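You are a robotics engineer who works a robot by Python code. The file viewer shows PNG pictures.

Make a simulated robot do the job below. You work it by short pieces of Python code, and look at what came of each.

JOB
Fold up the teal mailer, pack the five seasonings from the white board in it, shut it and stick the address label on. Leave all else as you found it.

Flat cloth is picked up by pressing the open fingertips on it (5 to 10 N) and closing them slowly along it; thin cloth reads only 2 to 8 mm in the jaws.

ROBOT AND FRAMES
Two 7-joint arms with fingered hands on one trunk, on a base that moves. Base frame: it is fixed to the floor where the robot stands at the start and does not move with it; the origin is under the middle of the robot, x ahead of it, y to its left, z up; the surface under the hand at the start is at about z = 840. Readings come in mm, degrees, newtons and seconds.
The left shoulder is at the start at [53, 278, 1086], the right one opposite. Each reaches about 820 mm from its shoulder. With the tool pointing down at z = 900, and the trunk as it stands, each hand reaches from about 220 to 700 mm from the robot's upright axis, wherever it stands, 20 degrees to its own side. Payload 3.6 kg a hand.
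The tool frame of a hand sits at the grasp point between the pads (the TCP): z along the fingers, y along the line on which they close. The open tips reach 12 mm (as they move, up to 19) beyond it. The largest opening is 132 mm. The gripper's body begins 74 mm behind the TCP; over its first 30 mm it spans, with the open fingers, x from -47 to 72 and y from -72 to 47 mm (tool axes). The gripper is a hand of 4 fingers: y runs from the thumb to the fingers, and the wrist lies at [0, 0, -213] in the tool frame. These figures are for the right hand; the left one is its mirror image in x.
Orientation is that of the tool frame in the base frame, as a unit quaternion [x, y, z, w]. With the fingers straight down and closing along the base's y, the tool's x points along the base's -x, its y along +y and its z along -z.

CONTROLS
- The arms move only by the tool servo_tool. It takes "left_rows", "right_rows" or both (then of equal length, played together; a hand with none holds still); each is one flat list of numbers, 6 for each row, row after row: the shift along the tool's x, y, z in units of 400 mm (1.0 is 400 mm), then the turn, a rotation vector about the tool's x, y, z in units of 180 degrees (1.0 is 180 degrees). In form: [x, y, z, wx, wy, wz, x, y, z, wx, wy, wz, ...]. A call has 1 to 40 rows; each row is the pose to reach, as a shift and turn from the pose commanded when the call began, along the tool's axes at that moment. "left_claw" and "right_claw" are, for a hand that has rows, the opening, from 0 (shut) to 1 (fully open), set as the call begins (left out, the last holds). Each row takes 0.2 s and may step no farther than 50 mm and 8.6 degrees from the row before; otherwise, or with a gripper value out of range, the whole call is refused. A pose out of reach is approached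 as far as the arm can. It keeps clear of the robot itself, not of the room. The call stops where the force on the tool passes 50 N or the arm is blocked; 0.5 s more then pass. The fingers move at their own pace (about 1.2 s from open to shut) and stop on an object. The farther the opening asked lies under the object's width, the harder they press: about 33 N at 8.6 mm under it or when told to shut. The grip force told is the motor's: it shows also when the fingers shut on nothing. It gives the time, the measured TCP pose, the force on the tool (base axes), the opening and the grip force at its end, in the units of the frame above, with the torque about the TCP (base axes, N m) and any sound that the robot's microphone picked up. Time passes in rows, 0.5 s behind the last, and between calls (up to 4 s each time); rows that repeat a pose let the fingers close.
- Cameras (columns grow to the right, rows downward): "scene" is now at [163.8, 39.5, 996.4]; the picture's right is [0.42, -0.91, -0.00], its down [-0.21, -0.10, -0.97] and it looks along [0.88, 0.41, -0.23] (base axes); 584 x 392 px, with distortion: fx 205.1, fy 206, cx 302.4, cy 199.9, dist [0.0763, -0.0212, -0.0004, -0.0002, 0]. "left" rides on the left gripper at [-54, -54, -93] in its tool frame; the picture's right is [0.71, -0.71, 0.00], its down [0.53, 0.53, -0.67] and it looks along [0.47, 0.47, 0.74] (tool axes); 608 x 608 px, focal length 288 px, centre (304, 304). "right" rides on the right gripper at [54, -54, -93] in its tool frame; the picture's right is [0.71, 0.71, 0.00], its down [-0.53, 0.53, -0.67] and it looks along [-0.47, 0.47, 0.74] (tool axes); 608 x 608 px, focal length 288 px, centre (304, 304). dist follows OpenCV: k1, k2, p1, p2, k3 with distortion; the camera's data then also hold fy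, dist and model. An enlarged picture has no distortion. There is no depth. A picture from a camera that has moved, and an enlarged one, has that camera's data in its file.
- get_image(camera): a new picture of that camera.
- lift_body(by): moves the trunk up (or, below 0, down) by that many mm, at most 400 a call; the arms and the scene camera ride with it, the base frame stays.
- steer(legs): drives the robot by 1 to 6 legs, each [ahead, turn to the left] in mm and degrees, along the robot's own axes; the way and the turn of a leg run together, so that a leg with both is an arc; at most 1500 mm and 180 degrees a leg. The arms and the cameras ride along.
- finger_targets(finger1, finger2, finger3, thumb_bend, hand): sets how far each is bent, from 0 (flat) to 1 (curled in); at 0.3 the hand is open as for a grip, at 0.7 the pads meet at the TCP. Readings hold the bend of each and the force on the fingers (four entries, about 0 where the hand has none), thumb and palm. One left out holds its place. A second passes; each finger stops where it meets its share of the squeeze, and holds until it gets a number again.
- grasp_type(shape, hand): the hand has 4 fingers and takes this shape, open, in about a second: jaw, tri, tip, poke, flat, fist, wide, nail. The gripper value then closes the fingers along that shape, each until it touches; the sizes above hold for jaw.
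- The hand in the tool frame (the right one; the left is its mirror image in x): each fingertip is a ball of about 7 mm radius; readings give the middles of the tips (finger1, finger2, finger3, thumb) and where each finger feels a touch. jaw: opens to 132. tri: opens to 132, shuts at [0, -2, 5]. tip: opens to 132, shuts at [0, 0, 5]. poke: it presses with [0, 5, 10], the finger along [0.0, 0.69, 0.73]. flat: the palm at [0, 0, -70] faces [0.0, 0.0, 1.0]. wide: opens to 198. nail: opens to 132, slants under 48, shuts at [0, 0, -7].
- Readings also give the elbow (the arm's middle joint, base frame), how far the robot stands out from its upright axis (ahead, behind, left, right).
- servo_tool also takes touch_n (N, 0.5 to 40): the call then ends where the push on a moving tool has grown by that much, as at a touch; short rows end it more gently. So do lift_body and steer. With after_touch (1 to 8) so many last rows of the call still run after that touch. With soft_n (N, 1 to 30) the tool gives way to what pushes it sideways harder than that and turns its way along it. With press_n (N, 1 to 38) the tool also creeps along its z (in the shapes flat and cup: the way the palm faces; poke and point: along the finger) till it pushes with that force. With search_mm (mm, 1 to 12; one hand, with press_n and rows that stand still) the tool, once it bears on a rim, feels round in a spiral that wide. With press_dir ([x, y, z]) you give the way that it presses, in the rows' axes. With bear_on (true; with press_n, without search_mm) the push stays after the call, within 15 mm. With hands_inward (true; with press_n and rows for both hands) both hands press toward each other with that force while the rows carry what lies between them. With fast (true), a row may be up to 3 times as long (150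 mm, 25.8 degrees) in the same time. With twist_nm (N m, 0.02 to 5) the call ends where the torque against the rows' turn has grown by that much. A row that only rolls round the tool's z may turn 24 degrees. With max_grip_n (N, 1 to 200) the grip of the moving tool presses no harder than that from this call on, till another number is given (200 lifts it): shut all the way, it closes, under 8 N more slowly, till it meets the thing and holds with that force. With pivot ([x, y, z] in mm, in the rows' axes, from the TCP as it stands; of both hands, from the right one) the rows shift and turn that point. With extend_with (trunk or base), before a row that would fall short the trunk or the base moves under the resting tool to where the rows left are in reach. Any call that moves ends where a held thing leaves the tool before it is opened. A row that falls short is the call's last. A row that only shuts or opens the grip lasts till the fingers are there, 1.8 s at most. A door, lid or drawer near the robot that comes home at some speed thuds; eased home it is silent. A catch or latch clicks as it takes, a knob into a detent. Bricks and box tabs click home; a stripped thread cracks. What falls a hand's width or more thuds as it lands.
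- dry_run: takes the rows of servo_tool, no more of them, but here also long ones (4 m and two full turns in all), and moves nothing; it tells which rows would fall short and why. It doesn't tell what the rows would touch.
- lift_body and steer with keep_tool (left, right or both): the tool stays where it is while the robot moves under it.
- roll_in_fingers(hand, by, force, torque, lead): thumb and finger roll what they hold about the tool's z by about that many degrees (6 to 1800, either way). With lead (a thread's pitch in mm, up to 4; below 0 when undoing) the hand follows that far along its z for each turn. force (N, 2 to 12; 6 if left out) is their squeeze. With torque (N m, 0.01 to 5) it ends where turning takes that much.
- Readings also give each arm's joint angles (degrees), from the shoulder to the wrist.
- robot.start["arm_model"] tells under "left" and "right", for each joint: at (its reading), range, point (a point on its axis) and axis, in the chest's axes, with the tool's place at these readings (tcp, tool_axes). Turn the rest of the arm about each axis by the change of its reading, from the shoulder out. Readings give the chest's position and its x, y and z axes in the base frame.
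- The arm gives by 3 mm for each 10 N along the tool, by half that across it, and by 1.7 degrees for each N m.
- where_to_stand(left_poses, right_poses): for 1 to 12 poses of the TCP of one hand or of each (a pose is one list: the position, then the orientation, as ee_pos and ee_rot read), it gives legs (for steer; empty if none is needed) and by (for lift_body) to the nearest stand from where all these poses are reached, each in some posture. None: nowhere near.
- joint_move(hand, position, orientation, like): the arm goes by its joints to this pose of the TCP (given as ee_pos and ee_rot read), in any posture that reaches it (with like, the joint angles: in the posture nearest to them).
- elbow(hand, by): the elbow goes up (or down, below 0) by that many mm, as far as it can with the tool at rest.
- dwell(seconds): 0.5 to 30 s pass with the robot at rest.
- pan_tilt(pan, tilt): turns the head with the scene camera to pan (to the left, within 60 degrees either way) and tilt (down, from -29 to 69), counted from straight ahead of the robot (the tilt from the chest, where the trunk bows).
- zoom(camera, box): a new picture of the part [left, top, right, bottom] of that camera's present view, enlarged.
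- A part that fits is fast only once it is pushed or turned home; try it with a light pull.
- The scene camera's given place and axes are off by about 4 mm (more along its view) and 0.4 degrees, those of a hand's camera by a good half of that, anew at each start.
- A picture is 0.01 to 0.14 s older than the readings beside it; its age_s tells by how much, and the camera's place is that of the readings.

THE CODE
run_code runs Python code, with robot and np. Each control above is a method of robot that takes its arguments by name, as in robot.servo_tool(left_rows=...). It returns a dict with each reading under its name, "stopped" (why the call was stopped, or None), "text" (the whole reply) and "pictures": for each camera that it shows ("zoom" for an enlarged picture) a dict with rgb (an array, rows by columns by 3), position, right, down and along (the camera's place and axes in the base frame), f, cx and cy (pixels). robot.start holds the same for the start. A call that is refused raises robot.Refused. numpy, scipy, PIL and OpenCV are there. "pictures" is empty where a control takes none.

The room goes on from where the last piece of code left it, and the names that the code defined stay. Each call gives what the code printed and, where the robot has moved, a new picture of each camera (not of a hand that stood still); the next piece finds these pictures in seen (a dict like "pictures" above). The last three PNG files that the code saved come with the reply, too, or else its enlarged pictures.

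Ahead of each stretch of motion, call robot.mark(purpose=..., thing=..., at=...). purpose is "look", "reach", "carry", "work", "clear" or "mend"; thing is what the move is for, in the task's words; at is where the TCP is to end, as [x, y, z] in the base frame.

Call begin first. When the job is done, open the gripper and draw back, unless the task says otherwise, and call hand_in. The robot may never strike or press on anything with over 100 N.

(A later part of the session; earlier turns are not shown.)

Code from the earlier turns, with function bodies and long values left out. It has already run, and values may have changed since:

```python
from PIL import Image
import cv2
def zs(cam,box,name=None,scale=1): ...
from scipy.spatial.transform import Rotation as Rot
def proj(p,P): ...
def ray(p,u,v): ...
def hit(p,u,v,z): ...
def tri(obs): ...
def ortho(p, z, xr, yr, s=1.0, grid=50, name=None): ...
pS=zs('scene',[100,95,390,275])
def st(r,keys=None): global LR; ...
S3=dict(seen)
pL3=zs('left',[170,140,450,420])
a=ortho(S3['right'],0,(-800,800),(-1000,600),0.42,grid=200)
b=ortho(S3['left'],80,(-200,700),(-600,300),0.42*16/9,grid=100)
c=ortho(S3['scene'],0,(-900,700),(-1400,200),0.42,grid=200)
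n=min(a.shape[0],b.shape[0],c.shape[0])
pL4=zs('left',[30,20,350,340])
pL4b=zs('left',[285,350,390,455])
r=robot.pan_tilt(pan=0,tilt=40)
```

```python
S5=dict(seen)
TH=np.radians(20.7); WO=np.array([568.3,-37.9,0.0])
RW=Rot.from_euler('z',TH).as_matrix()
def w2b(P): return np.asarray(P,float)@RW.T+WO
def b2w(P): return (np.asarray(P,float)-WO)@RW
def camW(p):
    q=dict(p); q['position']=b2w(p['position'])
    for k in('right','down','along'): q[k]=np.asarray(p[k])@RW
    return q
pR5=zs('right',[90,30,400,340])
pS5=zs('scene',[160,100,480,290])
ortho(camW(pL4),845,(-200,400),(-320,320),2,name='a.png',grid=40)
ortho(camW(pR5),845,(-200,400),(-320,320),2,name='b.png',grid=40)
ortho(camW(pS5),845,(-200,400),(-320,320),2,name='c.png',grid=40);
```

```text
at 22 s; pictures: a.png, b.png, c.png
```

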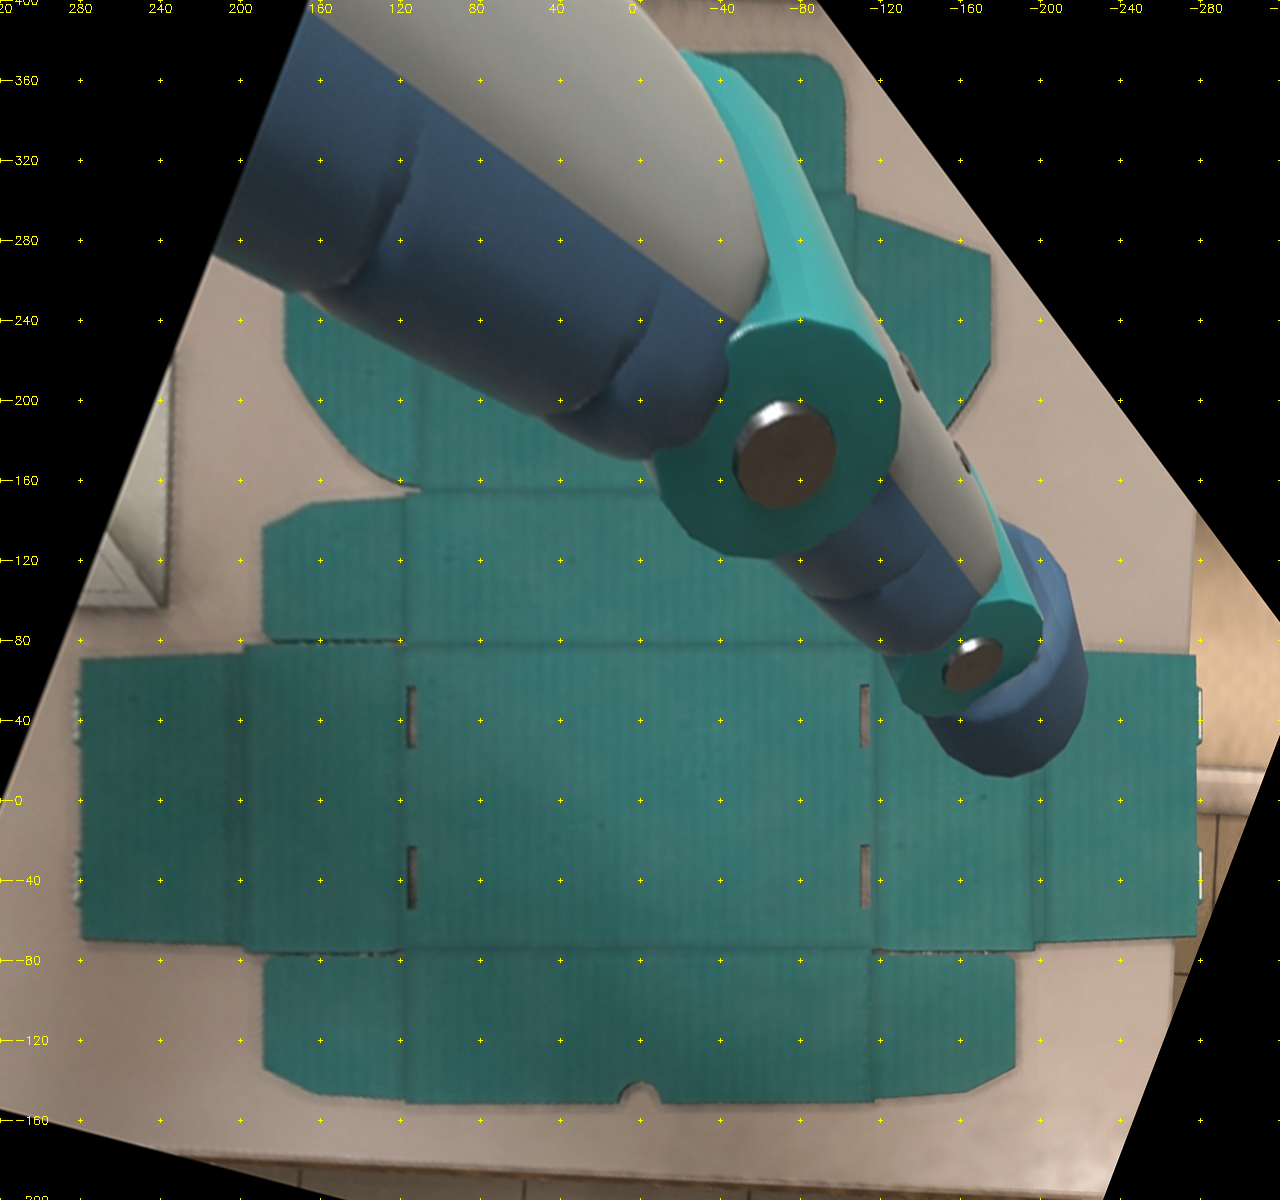

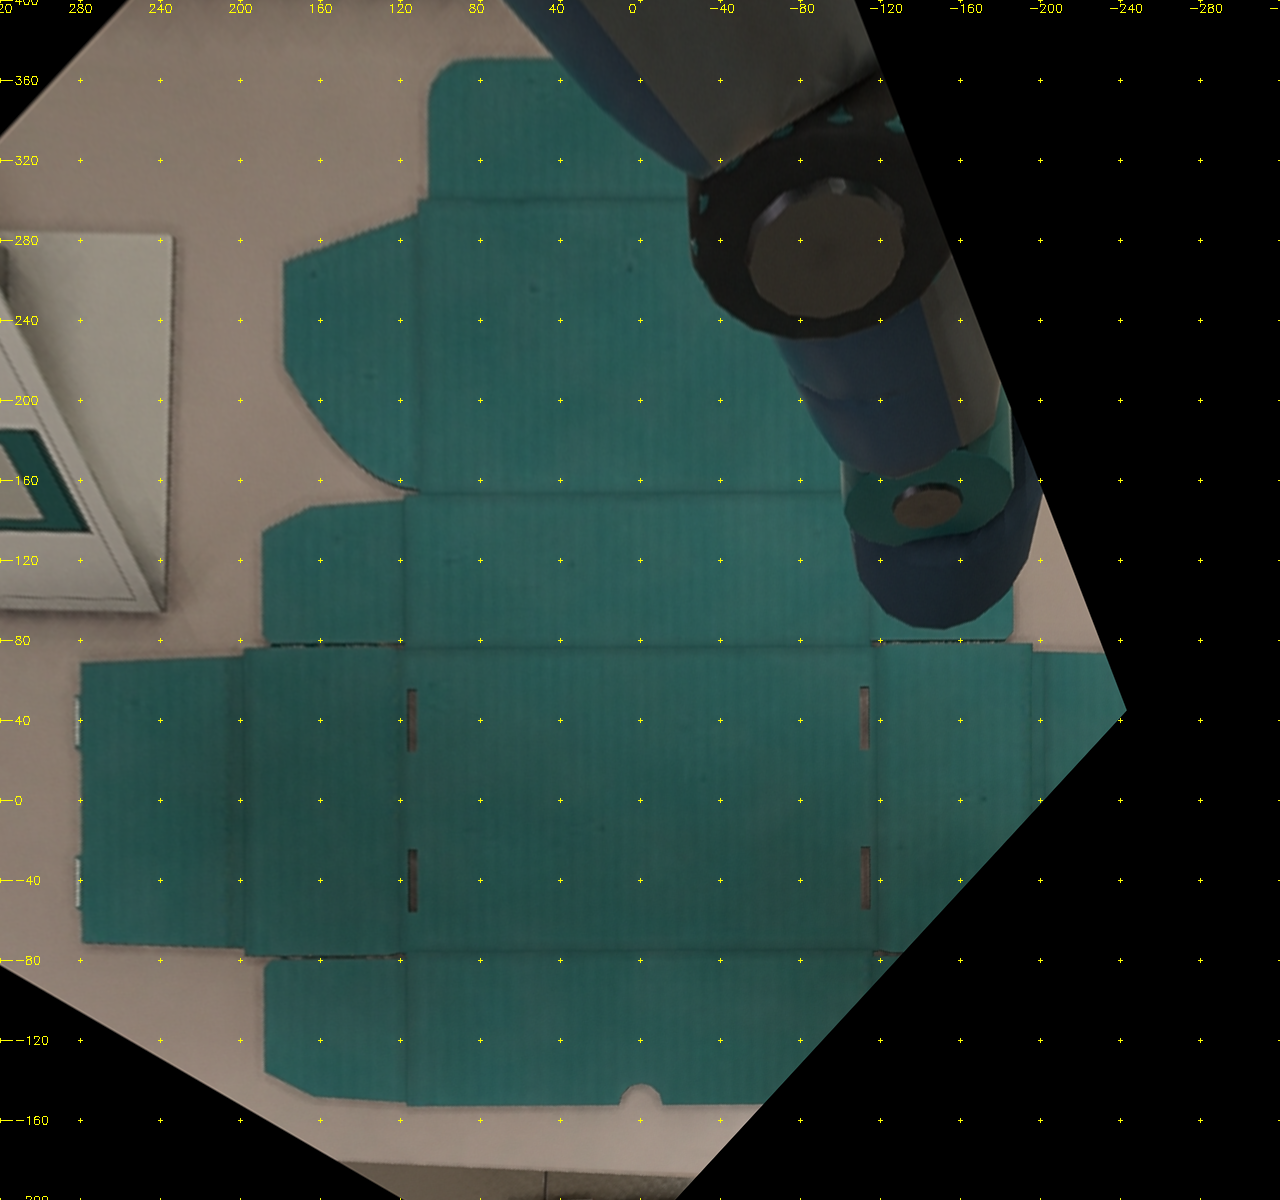

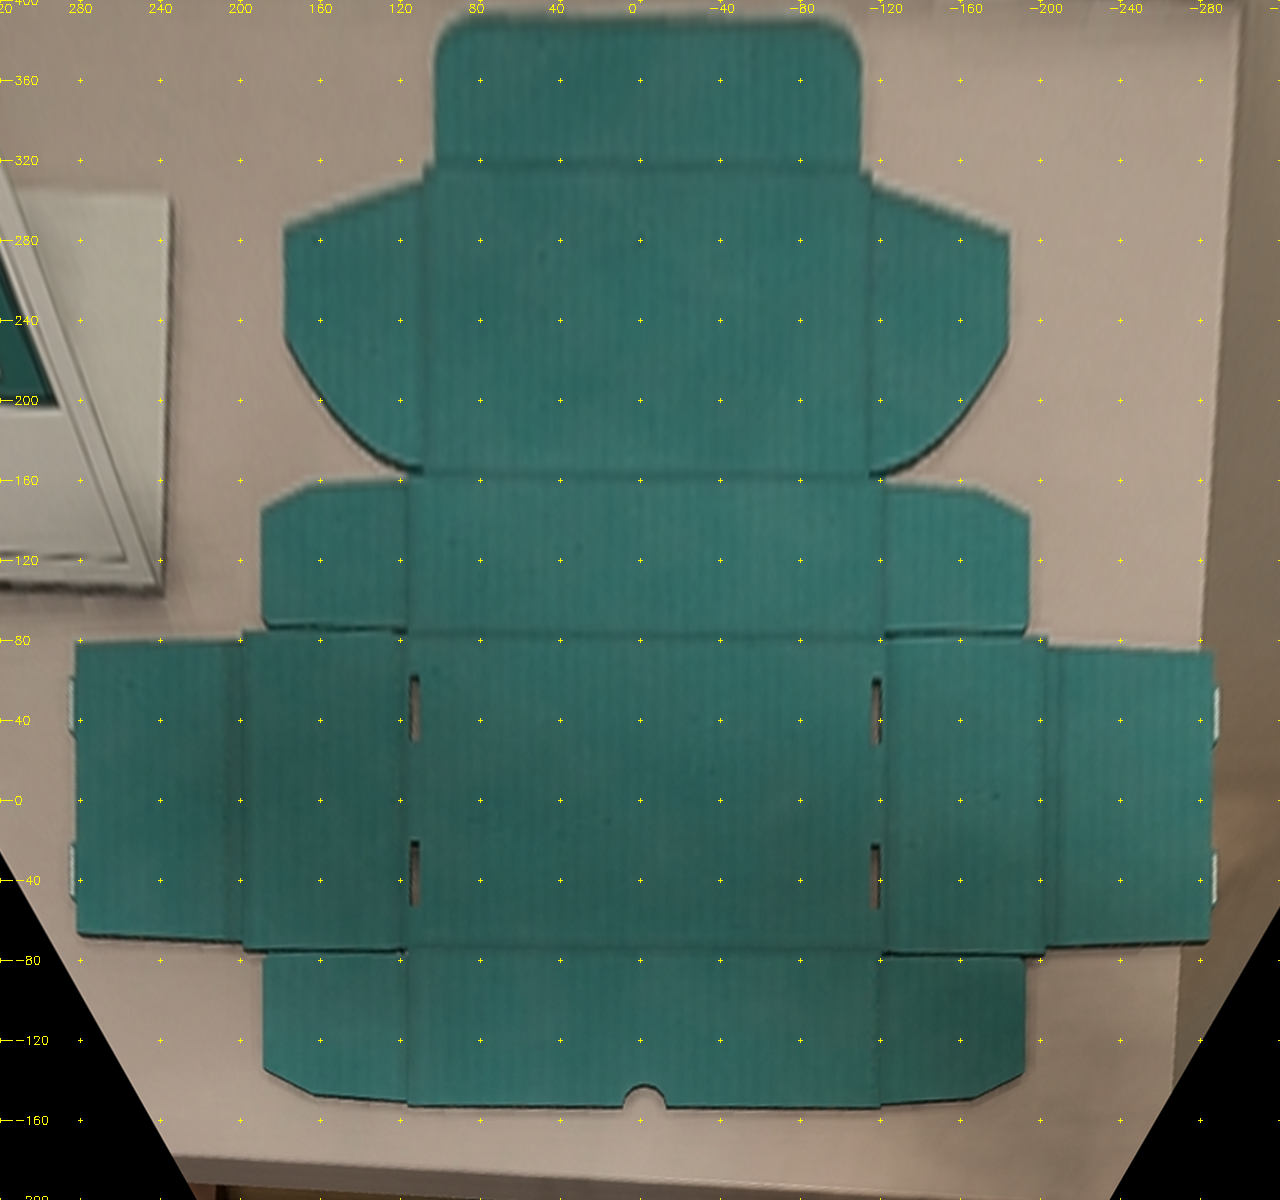

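```python
from scipy.optimize import least_squares
def o2w(c,r,z=845): return np.array([400-r/2,320-c/2,z])
pairs=[((77,934),(82,940.5)),((76,641),(81.5,660.5)),((1210,940),(1196,937)),((1213,652),(1196,656)),((408,1104),(406.5,1103.5)),((881,1106),(874,1103)),
((284,232),(284,261)),((1009,233),(990,255)),((424,165),(418,198)),((871,172),(856,196)),((414,874),(412,878.5)),((875,877),(865.5,877.5)),((414,708),(412,718.5)),((877,712),(865,717))]
obs=[]
c5=camW(pS5)
for a,b in pairs: obs.append((c5,proj(c5,o2w(*a)),o2w(*b)))
def o2b(c,r): return np.array([1050-r/1.3,300-c/1.3,845])
for a,b in [((130,840),(133,838)),((63,664),(68,670)),((819,580),(808,583)),((759,402),(745,413)),((94,362),(99.5,381)),((367,868),(367,866)),((656,760),(650,758)),((537,191),(526,217))]:
    obs.append((pS,proj(pS,o2b(*a)),o2b(*b)))
def corr(p,x):
    q=dict(p);A=np.stack([p['right'],p['down'],p['along']],1)
    q['position']=p['position']+A@x[:3]
    B=A@Rot.from_rotvec(np.radians(x[3:6])).as_matrix()
    q['right'],q['down'],q['along']=B.T
    return q
def f(x):
    return np.concatenate([proj(corr(p,x),P)-uv for p,uv,P in obs]+[x[:3]/np.array([4,4,7])*0.7,x[3:]/0.4*0.7])
sol=least_squares(f,np.zeros(6));print(sol.x.round(2),np.abs(sol.fun[:-6]).max(),sol.fun[:-6].std())
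CAL={'scene':sol.x,'left':np.zeros(6),'right':np.zeros(6)}
def cam(p,name): return camW(corr(p,CAL[name]))
def Z(name,box,fn=None,scale=2):
    return cam(zs(name,box,fn,scale),name)
# ---- blank model (mid-plane hinges), box frame -> W by pose (X,Y,yaw)
ZT=842.0
def Rx(a): return Rot.from_euler('x',a,degrees=True).as_matrix()
def Ry(a): return Rot.from_euler('y',a,degrees=True).as_matrix()
def Rz(a): return Rot.from_euler('z',a,degrees=True).as_matrix()
def H(R,p):
    T=np.eye(4);T[:3,:3]=R;T[:3,3]=np.asarray(p,float)-R@np.asarray(p,float);return T
BOX=dict(X=0.8,Y=0.7,yaw=0.2,F=0,B=0,lid=0,tuck=0,dL=0,dR=0,eFL=0,eFR=0,eBL=0,eBR=0,sL=0,sR=0,tL=0,tR=0,iL=0,iR=0)
def panels(b):
    T0=np.eye(4);T0[:3,:3]=Rz(b['yaw']);T0[:3,3]=[b['X'],b['Y'],ZT+1.5]
    P={}
    P['base']=(T0,[(-76,-119.3),(-76,119.3),(76,119.3),(76,-119.3)])
    TF=T0@H(Ry(b['F']),(-76,0,0));P['F']=(TF,[(-76,-116.5),(-153,-116.5),(-153,-11),(-142,0),(-153,11),(-153,116.5),(-76,116.5)])
    TB=T0@H(Ry(-b['B']),(76,0,0));P['B']=(TB,[(76,-116.5),(153.5,-116.5),(153.5,116.5),(76,116.5)])
    TL=TB@H(Ry(-b['lid']),(153.5,0,0));P['lid']=(TL,[(153.5,-109),(300.7,-109),(300.7,109),(153.5,109)])
    P['tuck']=(TL@H(Ry(-b['tuck']),(300.7,0,0)),[(300.7,-104),(352,-104),(366,-98),(371.3,-85),(371.3,85),(366,98),(352,104),(300.7,104)])
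    for n,s in(('L',1),('R',-1)):
        ear=[(79,116.5),(79,185),(82,188),(134,188),(147,163),(151,116.5)]
        P['eF'+n]=(TF@H(Rx(s*b['eF'+n]),(0,s*116.5,0)),[(-x,s*y) for x,y in ear])
        P['eB'+n]=(TB@H(Rx(s*b['eB'+n]),(0,s*116.5,0)),[(x,s*y) for x,y in ear])
        P['d'+n]=(TL@H(Rx(s*b['d'+n]),(0,s*109,0)),[(x,s*y) for x,y in[(155,109),(158,123),(166,136),(178,149),(197,164),(217,176.5),(270,176.5),(293,109)]])
        TS=T0@H(Rx(s*b['s'+n]),(0,s*119.3,0));P['s'+n]=(TS,[(x,s*y) for x,y in[(-76.5,119.3),(-76.5,197),(76.5,197),(76.5,119.3)]])
        TT=TS@H(Rx(s*b['t'+n]),(0,s*197,0));P['t'+n]=(TT,[(x,s*y) for x,y in[(-72.5,197),(-72.5,203.4),(72.5,203.4),(72.5,197)]])
        TI=TT@H(Rx(s*b['i'+n]),(0,s*203.4,0));P['i'+n]=(TI,[(x,s*y) for x,y in[(-72.5,203.4),(-70,278.3),(-54,278.3),(-53,281.5),(-27,281.5),(-26,278.3),(26,278.3),(27,281.5),(53,281.5),(54,278.3),(70,278.3),(72.5,203.4)]])
    return P
def ppt(b,name,x,y,z=0):
    return (panels(b)[name][0]@np.array([x,y,z,1.0]))[:3]
def polys(b):
    return {k:np.array([(T@np.array([x,y,0,1.0]))[:3] for x,y in pts]) for k,(T,pts) in panels(b).items()}
def overlay(c,b=None,name='a.png',scale=2,pts=None,only=None):
    im=np.ascontiguousarray(np.array(Image.fromarray(c['rgb']).resize((int(c['rgb'].shape[1]*scale),int(c['rgb'].shape[0]*scale)),Image.LANCZOS)))
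    if b is not None:
        for k,Q in polys(b).items():
            if only and k not in only: continue
            Q=np.vstack([Q,Q[:1]])
            for A,B in zip(Q[:-1],Q[1:]):
                uv=proj(c,np.linspace(A,B,8))*scale-0.5
                if np.isfinite(uv).all() and np.abs(uv).max()<1e5: cv2.polylines(im,[np.int32(uv*16)],False,(255,230,0),1,cv2.LINE_AA,4)
    if pts is not None:
        for P in pts:
            uv=proj(c,np.asarray(P,float))*scale
            if np.isfinite(uv).all(): cv2.drawMarker(im,(int(uv[0]),int(uv[1])),(255,0,0),cv2.MARKER_CROSS,10,1)
    if name: Image.fromarray(im).save(name)
    return im
overlay(cam(pS5,'scene'),BOX,'a.png');
# ---- poses and motion
def pose(h,r=None):
    r=r or LR
    return b2w(r[h+'_ee_pos']),RW.T@Rot.from_quat(r[h+'_ee_rot']).as_matrix()
def ori(z,y):
    z=np.array(z,float);z/=np.linalg.norm(z);y=np.array(y,float);y-=z*(y@z);y/=np.linalg.norm(y)
    return np.stack([np.cross(y,z),y,z],1)
def tips(h,r=None):
    r=r or LR;p,R=pose(h,r);return p+np.array(r[h+'_fingertips'])@R.T
def Fw(h,r=None): return np.array((r or LR)[h+'_contact_force'])@RW
for h in('left','right'): print(h,pose(h)[0].round(1),pose(h)[1].round(2).tolist())
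print(b2w(LR['chest position']),cam(pS5,'scene')['position'])
```

```text
[-1.78 -2.93  7.01 -0.53 -0.14 -0.3 ] 2.311046433406318 0.6398346783155205
left [-194.8  318.6 1239. ] [[-1.0, -0.04, 0.0], [-0.04, 1.0, 0.0], [-0.0, 0.0, -1.0]]
right [ -94.3   11.4 1267.2] [[-1.0, -0.04, 0.0], [-0.04, 1.0, 0.0], [0.0, 0.0, -1.0]]
[-5.11368626e+02 -1.00920508e+00  1.25140000e+03] [-345.12799705    8.40771377 1133.61864008]
at 22 s; pictures: a.png
```

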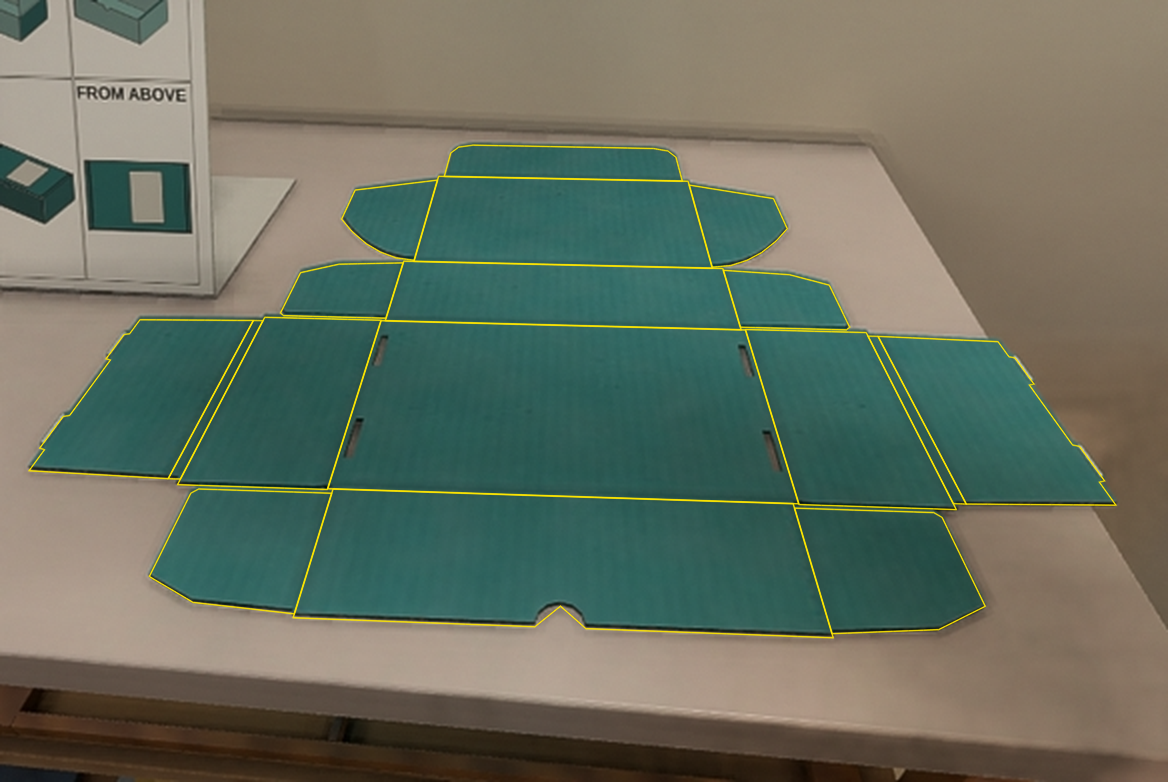

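```python
from scipy.spatial.transform import Slerp
CMD={}
def sync(h,r=None):
    p,R=pose(h,r);F=Fw(h,r)
    if np.linalg.norm(F)>2.5:
        Ft=R.T@F;p=p-R@(Ft*np.array([0.15,0.15,0.3]))
    CMD[h]=(p,R)
def ang(Ra,Rb): return np.degrees(Rot.from_matrix(Ra.T@Rb).magnitude())
def seg(a,b,n):
    sl=Slerp([0,1],Rot.from_matrix([a[1],b[1]]))
    return [(np.asarray(a[0],float)+(np.asarray(b[0],float)-a[0])*t,sl(t).as_matrix()) for t in np.arange(1,n+1)/n]
def path(h,wps,step=35,rot=7.5,start=None):
    cur=start or CMD[h];out=[]
    for w in wps:
        p=np.asarray(w[0],float);R=cur[1] if w[1] is None else w[1]
        s=w[2] if len(w)>2 else step
        n=max(1,int(np.ceil(np.linalg.norm(p-cur[0])/s-1e-6)),int(np.ceil(ang(cur[1],R)/rot-1e-6)))
        out+=seg(cur,(p,R),n);cur=(p,R)
    return out
def stretch(h,ps,n):
    if len(ps)==n: return ps
    al=[CMD[h]]+ps;m=len(ps);sl=Slerp(np.arange(m+1),Rot.from_matrix([a[1] for a in al]));P=np.array([a[0] for a in al])
    return [(np.array([np.interp(t,np.arange(m+1),P[:,i]) for i in range(3)]),sl(t).as_matrix()) for t in np.arange(1,n+1)*m/n]
def rows(h,ps):
    p0,R0=CMD[h];o=[]
    for p,R in ps:
        o+=list(R0.T@(p-p0)/400)+list(Rot.from_matrix(R0.T@R).as_rotvec()/np.pi)
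    return [float(x) for x in o]
def go(L=None,R=None,lc=None,rc=None,pad=False,show=True,**kw):
    P={h:v for h,v in(('left',L),('right',R)) if v is not None}
    n=max(len(v) for v in P.values())
    a={}
    for h in P:
        P[h]=P[h]+[P[h][-1]]*(n-len(P[h])) if pad else stretch(h,P[h],n)
        a[h+'_rows']=rows(h,P[h])
    if lc is not None:a['left_claw']=lc
    if rc is not None:a['right_claw']=rc
    r=robot.servo_tool(**a,**kw)
    global LR
    LR=r
    for h in P:
        old=P[h][-1];sync(h,r)
        if r['stopped'] is None and not({'press_n','soft_n'}&set(kw)) and np.linalg.norm(CMD[h][0]-old[0])<4 and ang(CMD[h][1],old[1])<2.5: CMD[h]=old
    if show: sw(r)
    return r
def sw(r):
    global LR
    LR=r
    print(f"t={r['time']} stopped={r['stopped']} chestz={r['chest position'][2]}")
    for h in('left','right'):
        p,R=pose(h,r)
        print(f" {h[0]}: p{p.round(1)} z{R[:,2].round(2)} y{R[:,1].round(2)} F{Fw(h,r).round(1)} w{r[h+'_grip_width']} ff{r[h+'_finger forces']} q{np.round(r[h+'_joint angles']).astype(int)}")
    known=('time','left_ee','left_contact','left_wrist','left_grip','left_shape','left_bend','left_finger f','left_fingertips','left_joint','left_elbow','right_ee','right_contact','right_wrist','right_grip','right_shape','right_bend','right_finger f','right_fingertips','right_joint','right_elbow','trunk travel','robot x','stands out','chest','head pan')
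    for l in r['text'].split('\n'):
        if not l.startswith(known): print(' >>',l)
def dry(L=None,R=None):
    P={h:v for h,v in(('left',L),('right',R)) if v is not None}
    n=max(len(v) for v in P.values())
    r=robot.dry_run(**{h+'_rows':rows(h,stretch(h,P[h],n)) for h in P});print(r['text']);return r
def mark(purpose,thing,P): robot.mark(purpose=purpose,thing=thing,at=[float(x) for x in w2b(P).round(0)])
np.set_printoptions(suppress=True,linewidth=160)
sync('left');sync('right')
RL=ori([0.2,-0.1,-1],[1,0,0]);RR=ori([0,0.25,-1],[0,1,0])
Lp=path('left',[([-135,75,905],RL)]);Rp=path('right',[([5,-55,905],RR)])
dry(Lp,Rp)
```

```text
every row is in reach
left fingertips at the last pose, as now bent (base frame): [[440.0, -85.0, 910.0], [480.0, 10.0, 916.0], [388.0, 51.0, 895.0], [348.0, -43.0, 888.0]]
right fingertips at the last pose, as now bent (base frame): [[522.0, -112.0, 903.0], [564.0, -21.0, 921.0], [656.0, -61.0, 903.0], [614.0, -153.0, 886.0]]
at 22 s; pictures: scene
```

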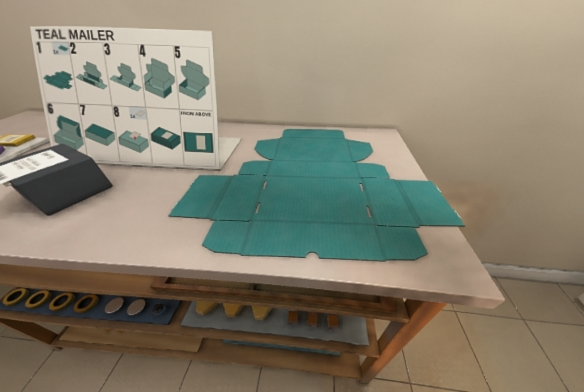

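```python
mark('reach','teal mailer',[-135,75,905])
r=robot.grasp_type(shape='poke',hand='right')
r=robot.grasp_type(shape='nail',hand='left')
r=go(Lp,Rp,lc=0.28)
for h in('left','right'): print(h,r[h+'_fingertips'],r[h+'_bend'])
cL=Z('scene',[150,130,330,260],'a.png');cR=Z('scene',[260,70,440,220],'b.png')
```

```text
t=27.8 stopped=None chestz=1253.4
 l: p[-137.7   78.   906.6] z[ 0.19 -0.1  -0.98] y[0.98 0.02 0.19] F[ 0.6 -0.2  0.2] w37.5 ff[0.0, 0.1, 0.0, 0.1, 0.0, 0.0] q[  65   33  -80  111 -124   78  -88]
 r: p[  2.1 -55.  907.2] z[-0.    0.24 -0.97] y[-0.    0.97  0.24] F[ 0.3 -0.7 -0.3] w0.0 ff[0.0, 0.0, 0.0, 0.0, 0.0, 0.0] q[ 67  29 -70  73  81 -70 -34]
 >> left joints allow a turn about the tool's z of: [120.0, -300.0]
 >> right joints allow a turn about the tool's z of: [210.0, -130.0]
left [[-95.5, -0.1, -10.4], [0.6, 24.7, -6.5], [95.4, -0.7, -9.9], [-0.1, -25.4, -6.4]] [0.06, 0.63, 0.06, 0.52]
right [[18.6, -0.7, -26.7], [0.4, 19.3, -27.1], [-18.5, -0.4, -26.5], [0.3, -0.2, 5.2]] [0.77, 0.76, 0.77, 0.91]
at 28 s; pictures: scene, right, left, a.png, b.png
```

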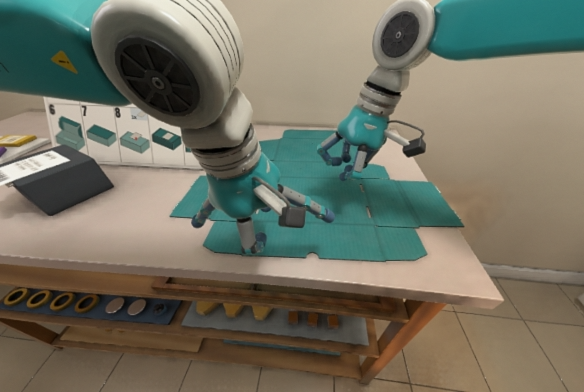

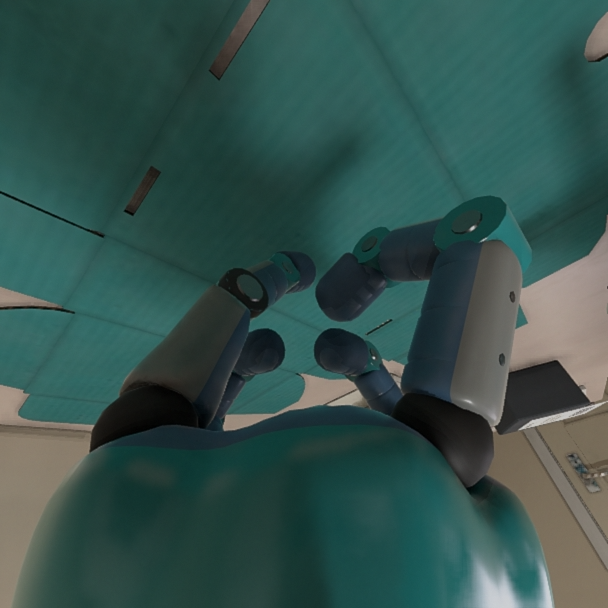

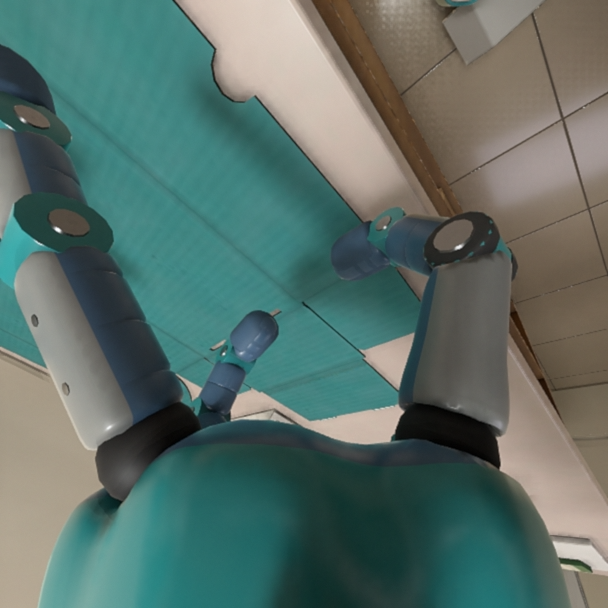

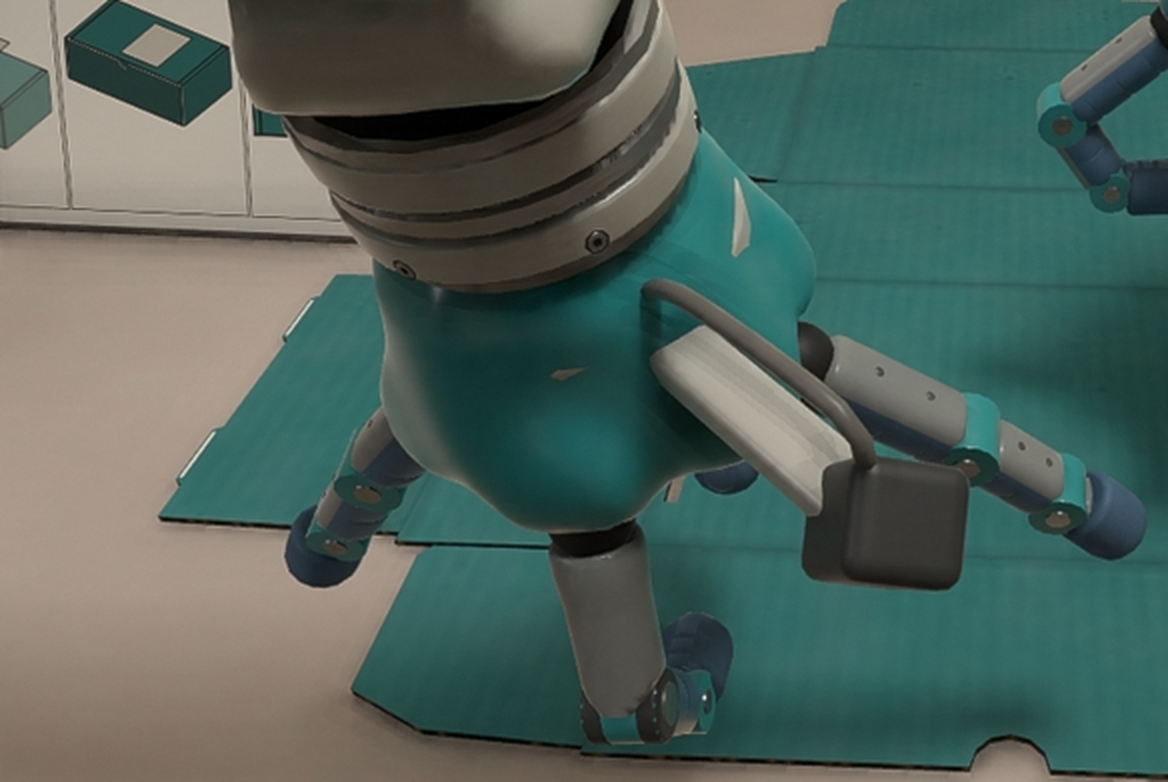

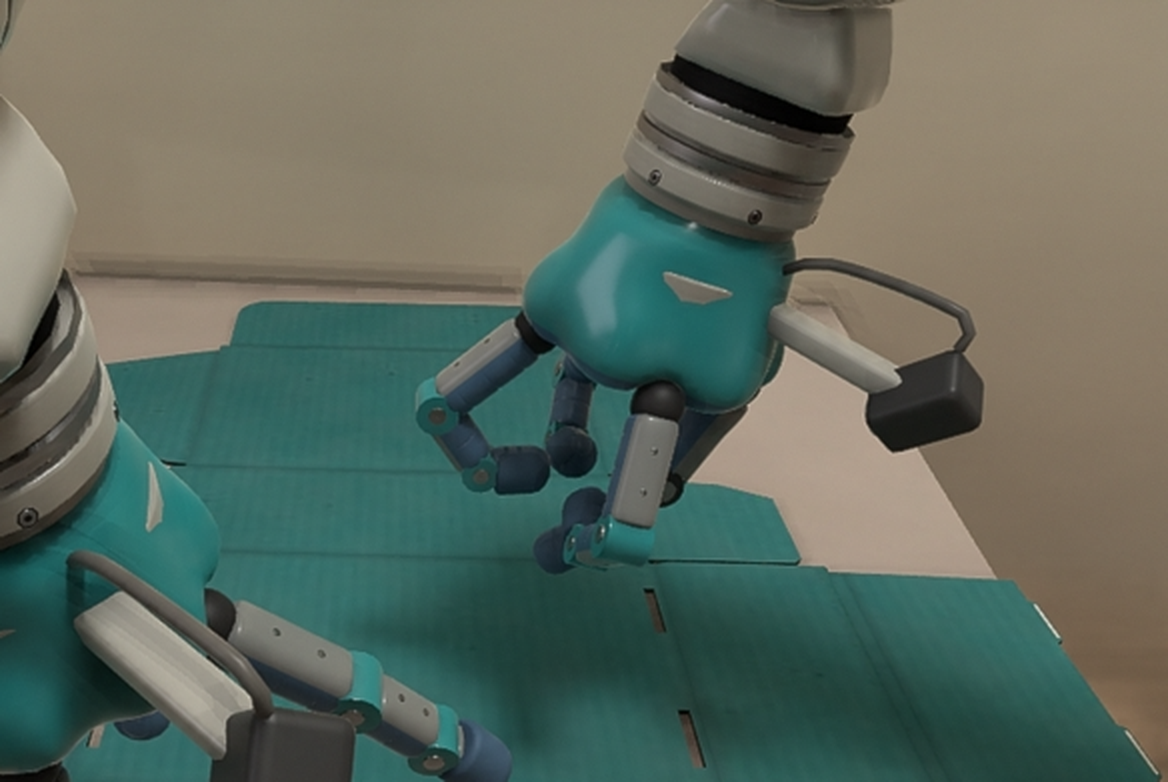

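```python
c1=Z('left',[310,170,510,330],'a.png',1.5)
c2=Z('left',[180,290,310,420],'b.png',1.2)
c3=Z('right',[200,180,540,440],'c.png',1.5)
def toolpt(c,h,u,v,plane):
    p,R=pose(h);o=R.T@(c['position']-p);d=R.T@ray(c,u,v);i='xyz'.index(plane[0]);t=(plane[1]-o[i])/d[i];return o+t*d
cl=cam(seen['left'],'left');cr=cam(seen['right'],'right')
print('thumb pip',toolpt(cl,'left',455,235,('x',-8)),'dip',toolpt(cl,'left',384,226,('x',-7)))
print('r thumb pip',toolpt(cr,'right',240,287,('x',8)),'f1 pip',toolpt(cr,'right',467,222,('y',-8)),'dip',toolpt(cr,'right',370,243,('y',-7)))
print('l f1 pip',toolpt(cl,'left',67,222,('y',-8)),'dip',toolpt(cl,'left',33,117,('y',-7)))
```

```text
thumb pip [ -8.         -53.93319552 -36.3850336 ] dip [ -7.         -40.58048669 -12.00096394]
r thumb pip [  8.         -33.73045774 -32.70119625] f1 pip [ 59.23077152  -8.         -31.60410371] dip [ 35.64500257  -7.         -10.87208339]
l f1 pip [-66.23740721  -8.         -47.94410038] dip [-84.00699779  -7.         -26.65609612]
at 28 s; pictures: a.png, b.png, c.png
```

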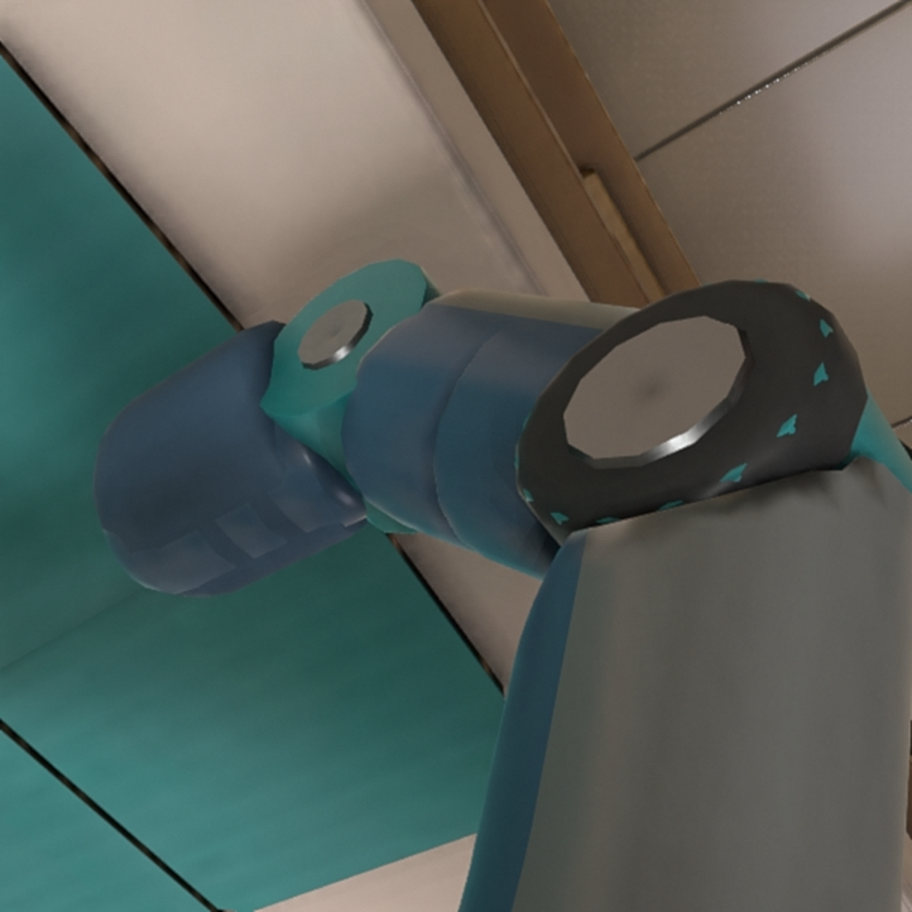

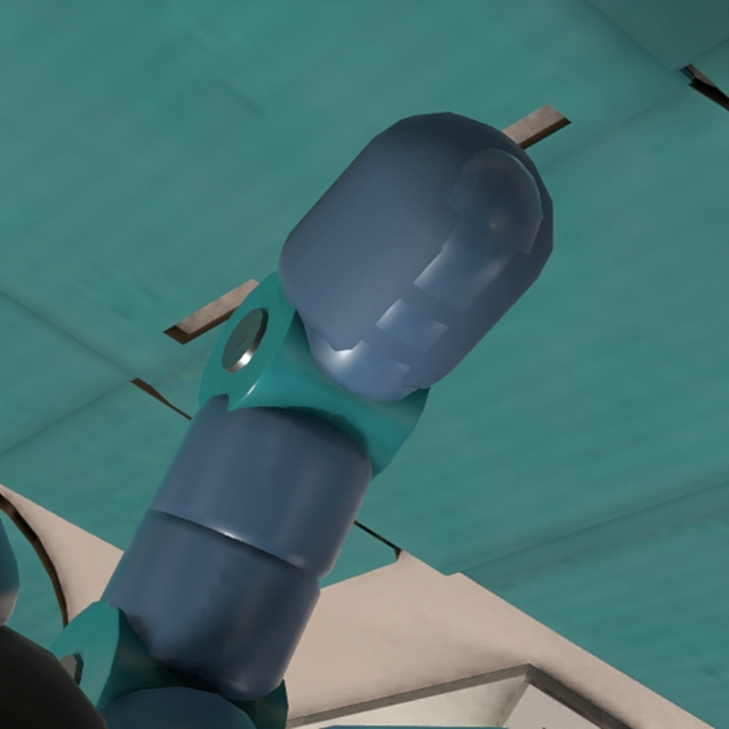

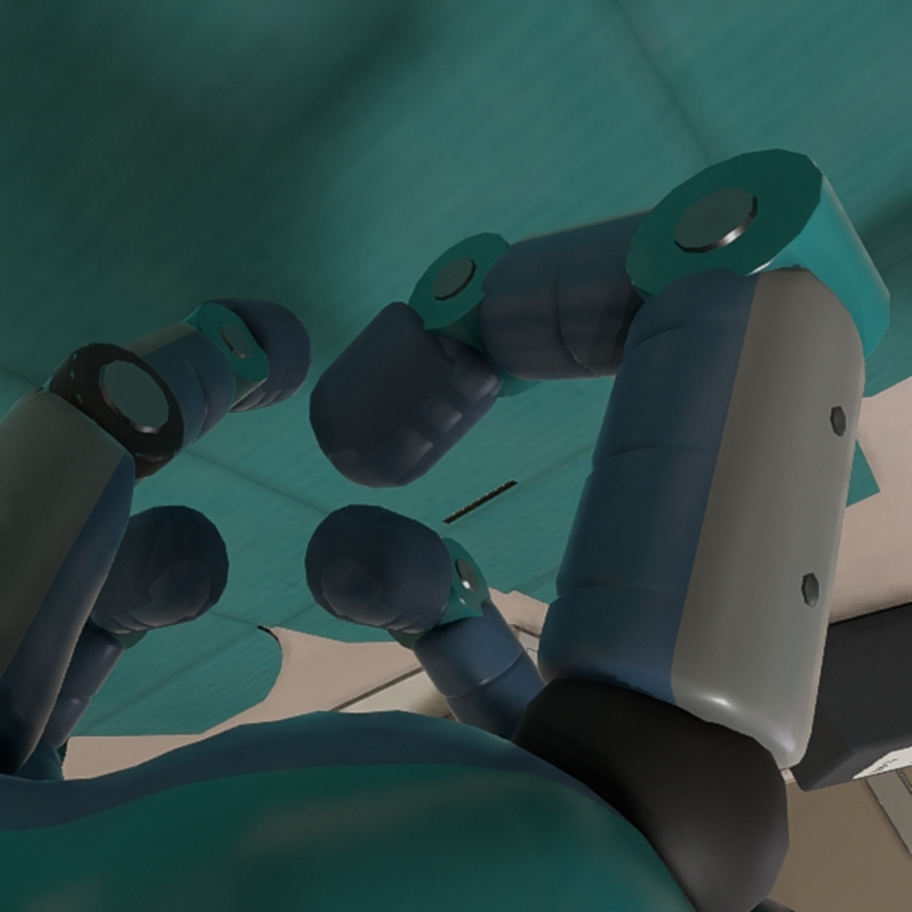

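```python
def tp(P,R,t): return np.asarray(P,float)-R@np.asarray(t,float)
THN=np.array([0,-25.4,-6.4]);THP=np.array([0.3,-0.2,5.2])
def dn(h): return [float(x) for x in CMD[h][1].T@np.array([0,0,-1.0])]
def still(h,n): return [CMD[h]]*n
RL=ori([np.tan(np.radians(9)),0,-1],[1,0,0])
mark('reach','teal mailer',[25,-60,857])
Lp=path('left',[(tp([-168,80,ZT+7+6],RL,THN),RL,15)])
Rp=path('right',[(tp([25,-60,ZT+3+7+5],RR,THP),RR,15)])
r=go(Lp,Rp)
mark('work','teal mailer',[25,-60,857])
r=go(R=still('right',8),press_n=14,press_dir=dn('right'),bear_on=True)
print(tips('right').round(1),r['right_fingertips']);print(tips('left').round(1))
```

```text
t=29.1 stopped=None chestz=1253.4
 l: p[-142.2   77.5  852.3] z[ 0.15 -0.01 -0.99] y[ 0.99 -0.    0.15] F[-0.2  1.6  0.4] w37.5 ff[0.1, 0.0, 0.1, 0.0, 0.0, 0.1] q[  63   27  -85  103 -126   78  -90]
 r: p[ 21.5 -58.9 865.9] z[-0.    0.24 -0.97] y[-0.    0.97  0.24] F[ 0.3 -0.2  0.3] w0.0 ff[0.0, 0.1, 0.1, 0.0, 0.1, 0.0] q[ 65  23 -70  60  81 -67 -42]
 >> left joints allow a turn about the tool's z of: [110.0, -300.0]
 >> right joints allow a turn about the tool's z of: [220.0, -130.0]
t=31.2 stopped=None chestz=1253.6
 l: p[-142.8   77.3  852.7] z[ 0.16 -0.01 -0.99] y[ 0.99 -0.    0.16] F[-0.4  0.1  0.1] w37.5 ff[0.1, 0.1, 0.1, 0.0, 0.0, 0.0] q[  63   27  -85  102 -126   78  -90]
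 r: p[ 23.2 -59.6 848.4] z[ 0.    0.25 -0.97] y[-0.    0.97  0.25] F[-1.6 -3.4 13.8] w0.0 ff[0.0, 0.0, 0.0, 0.0, 14.0, 0.0] q[ 64  22 -70  57  81 -65 -45]
 >> left_mean force: [0.09, 0.09, 0.02]
 >> right_mean force: [0.18, -3.27, 8.28]
 >> right_still pressing with: 14
 >> right_touch: [-, -, -, [1.3, 6.0, 8.7]]
 >> right joints allow a turn about the tool's z of: [220.0, -120.0]
[[  4.6 -66.9 874. ]
 [ 22.7 -47.6 879.5]
 [ 41.7 -66.5 874. ]
 [ 23.9 -53.6 848. ]] [[18.6, -0.7, -26.7], [0.4, 19.3, -27.1], [-18.5, -0.4, -26.5], [-0.7, 5.7, 1.9]]
[[-144.9  -18.2  863.6]
 [-119.4   77.9  863. ]
 [-144.7  172.7  861.7]
 [-168.9   77.3  855. ]]
at 31 s; pictures: scene, right, left
```

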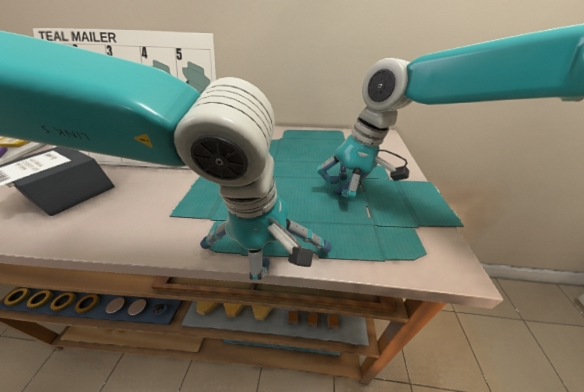

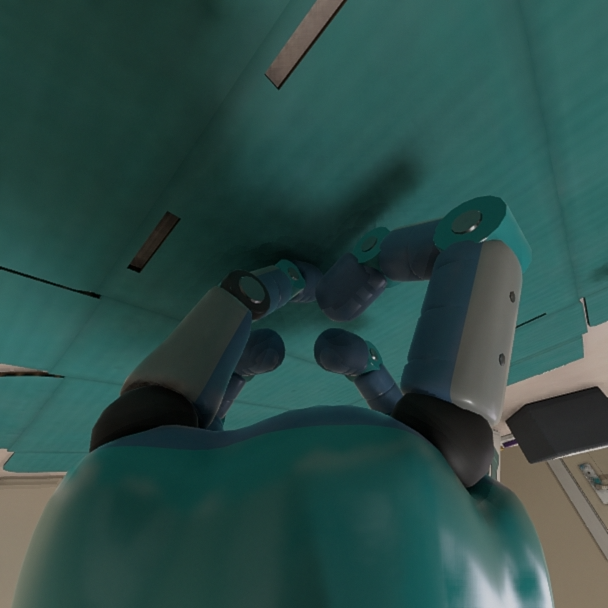

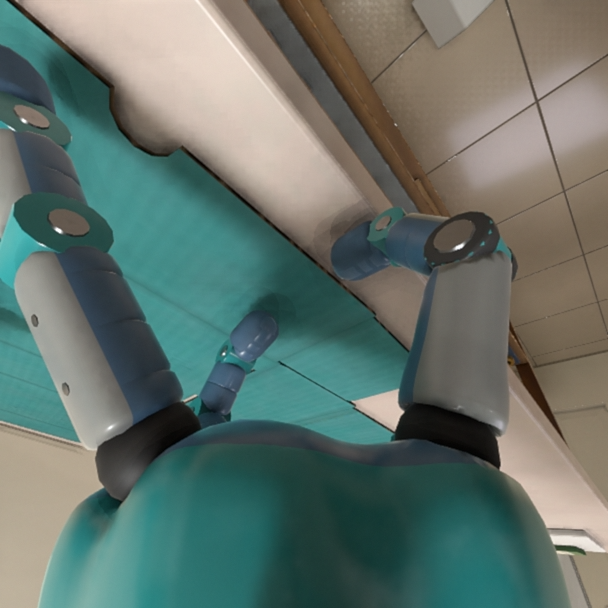

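```python
def go(L=None,R=None,lc=None,rc=None,pad=False,show=True,**kw):
    P={h:v for h,v in(('left',L),('right',R)) if v is not None}
    n=max(len(v) for v in P.values())
    a={}
    for h in P:
        P[h]=P[h]+[P[h][-1]]*(n-len(P[h])) if pad else stretch(h,P[h],n)
        a[h+'_rows']=rows(h,P[h])
    if lc is not None:a['left_claw']=lc
    if rc is not None:a['right_claw']=rc
    r=robot.servo_tool(**a,**kw)
    global LR
    LR=r
    for h in ('left','right'): sync(h,r)
    if show: sw(r)
    return r
sync('left');sync('right')
mark('reach','teal mailer',[-140,78,845])
p,R=CMD['left']
r=go(L=path('left',[(p+[2,0,-4],None,2)])+[(p+[2,0,-4],R)]*4,press_n=3,press_dir=dn('left'))
print(tips('left').round(1),r['left_fingertips'])
c1=Z('left',[260,170,440,330],'a.png',1.5)
```

```text
t=33.1 stopped=None chestz=1253.6
 l: p[-141.    77.2  842.2] z[ 0.15 -0.01 -0.99] y[ 0.99 -0.    0.15] F[-2.3 -0.4  5.1] w37.0 ff[0.0, 0.0, 0.1, 0.0, 4.9, 0.1] q[  62   27  -86  101 -126   76  -91]
 r: p[ 22.3 -54.4 856.2] z[ 0.01  0.25 -0.97] y[-0.    0.97  0.25] F[ 0.1  3.9 13.9] w0.0 ff[0.0, 0.0, 0.0, 0.0, 14.8, 0.1] q[ 64  22 -70  58  81 -65 -44]
 >> left_mean force: [-0.74, -0.09, 2.8]
 >> left_touch: [-, -, -, [1.4, -26.3, -1.4]]
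 >> right_mean force: [-0.52, 2.04, 16.07]
 >> right_still pressing with: 14
 >> right_touch: [-, -, -, [1.0, 0.8, 12.9]]
 >> left joints allow a turn about the tool's z of: [110.0, -300.0]
[[-143.1  -18.2  853.2]
 [-117.6   77.8  852.4]
 [-142.9  172.7  851.1]
 [-165.3   76.9  844.9]] [[-95.5, -0.1, -10.4], [0.6, 24.7, -6.5], [95.4, -0.7, -9.9], [-0.4, -23.6, -6.4]]
at 33 s; pictures: scene, right, left, a.png
```

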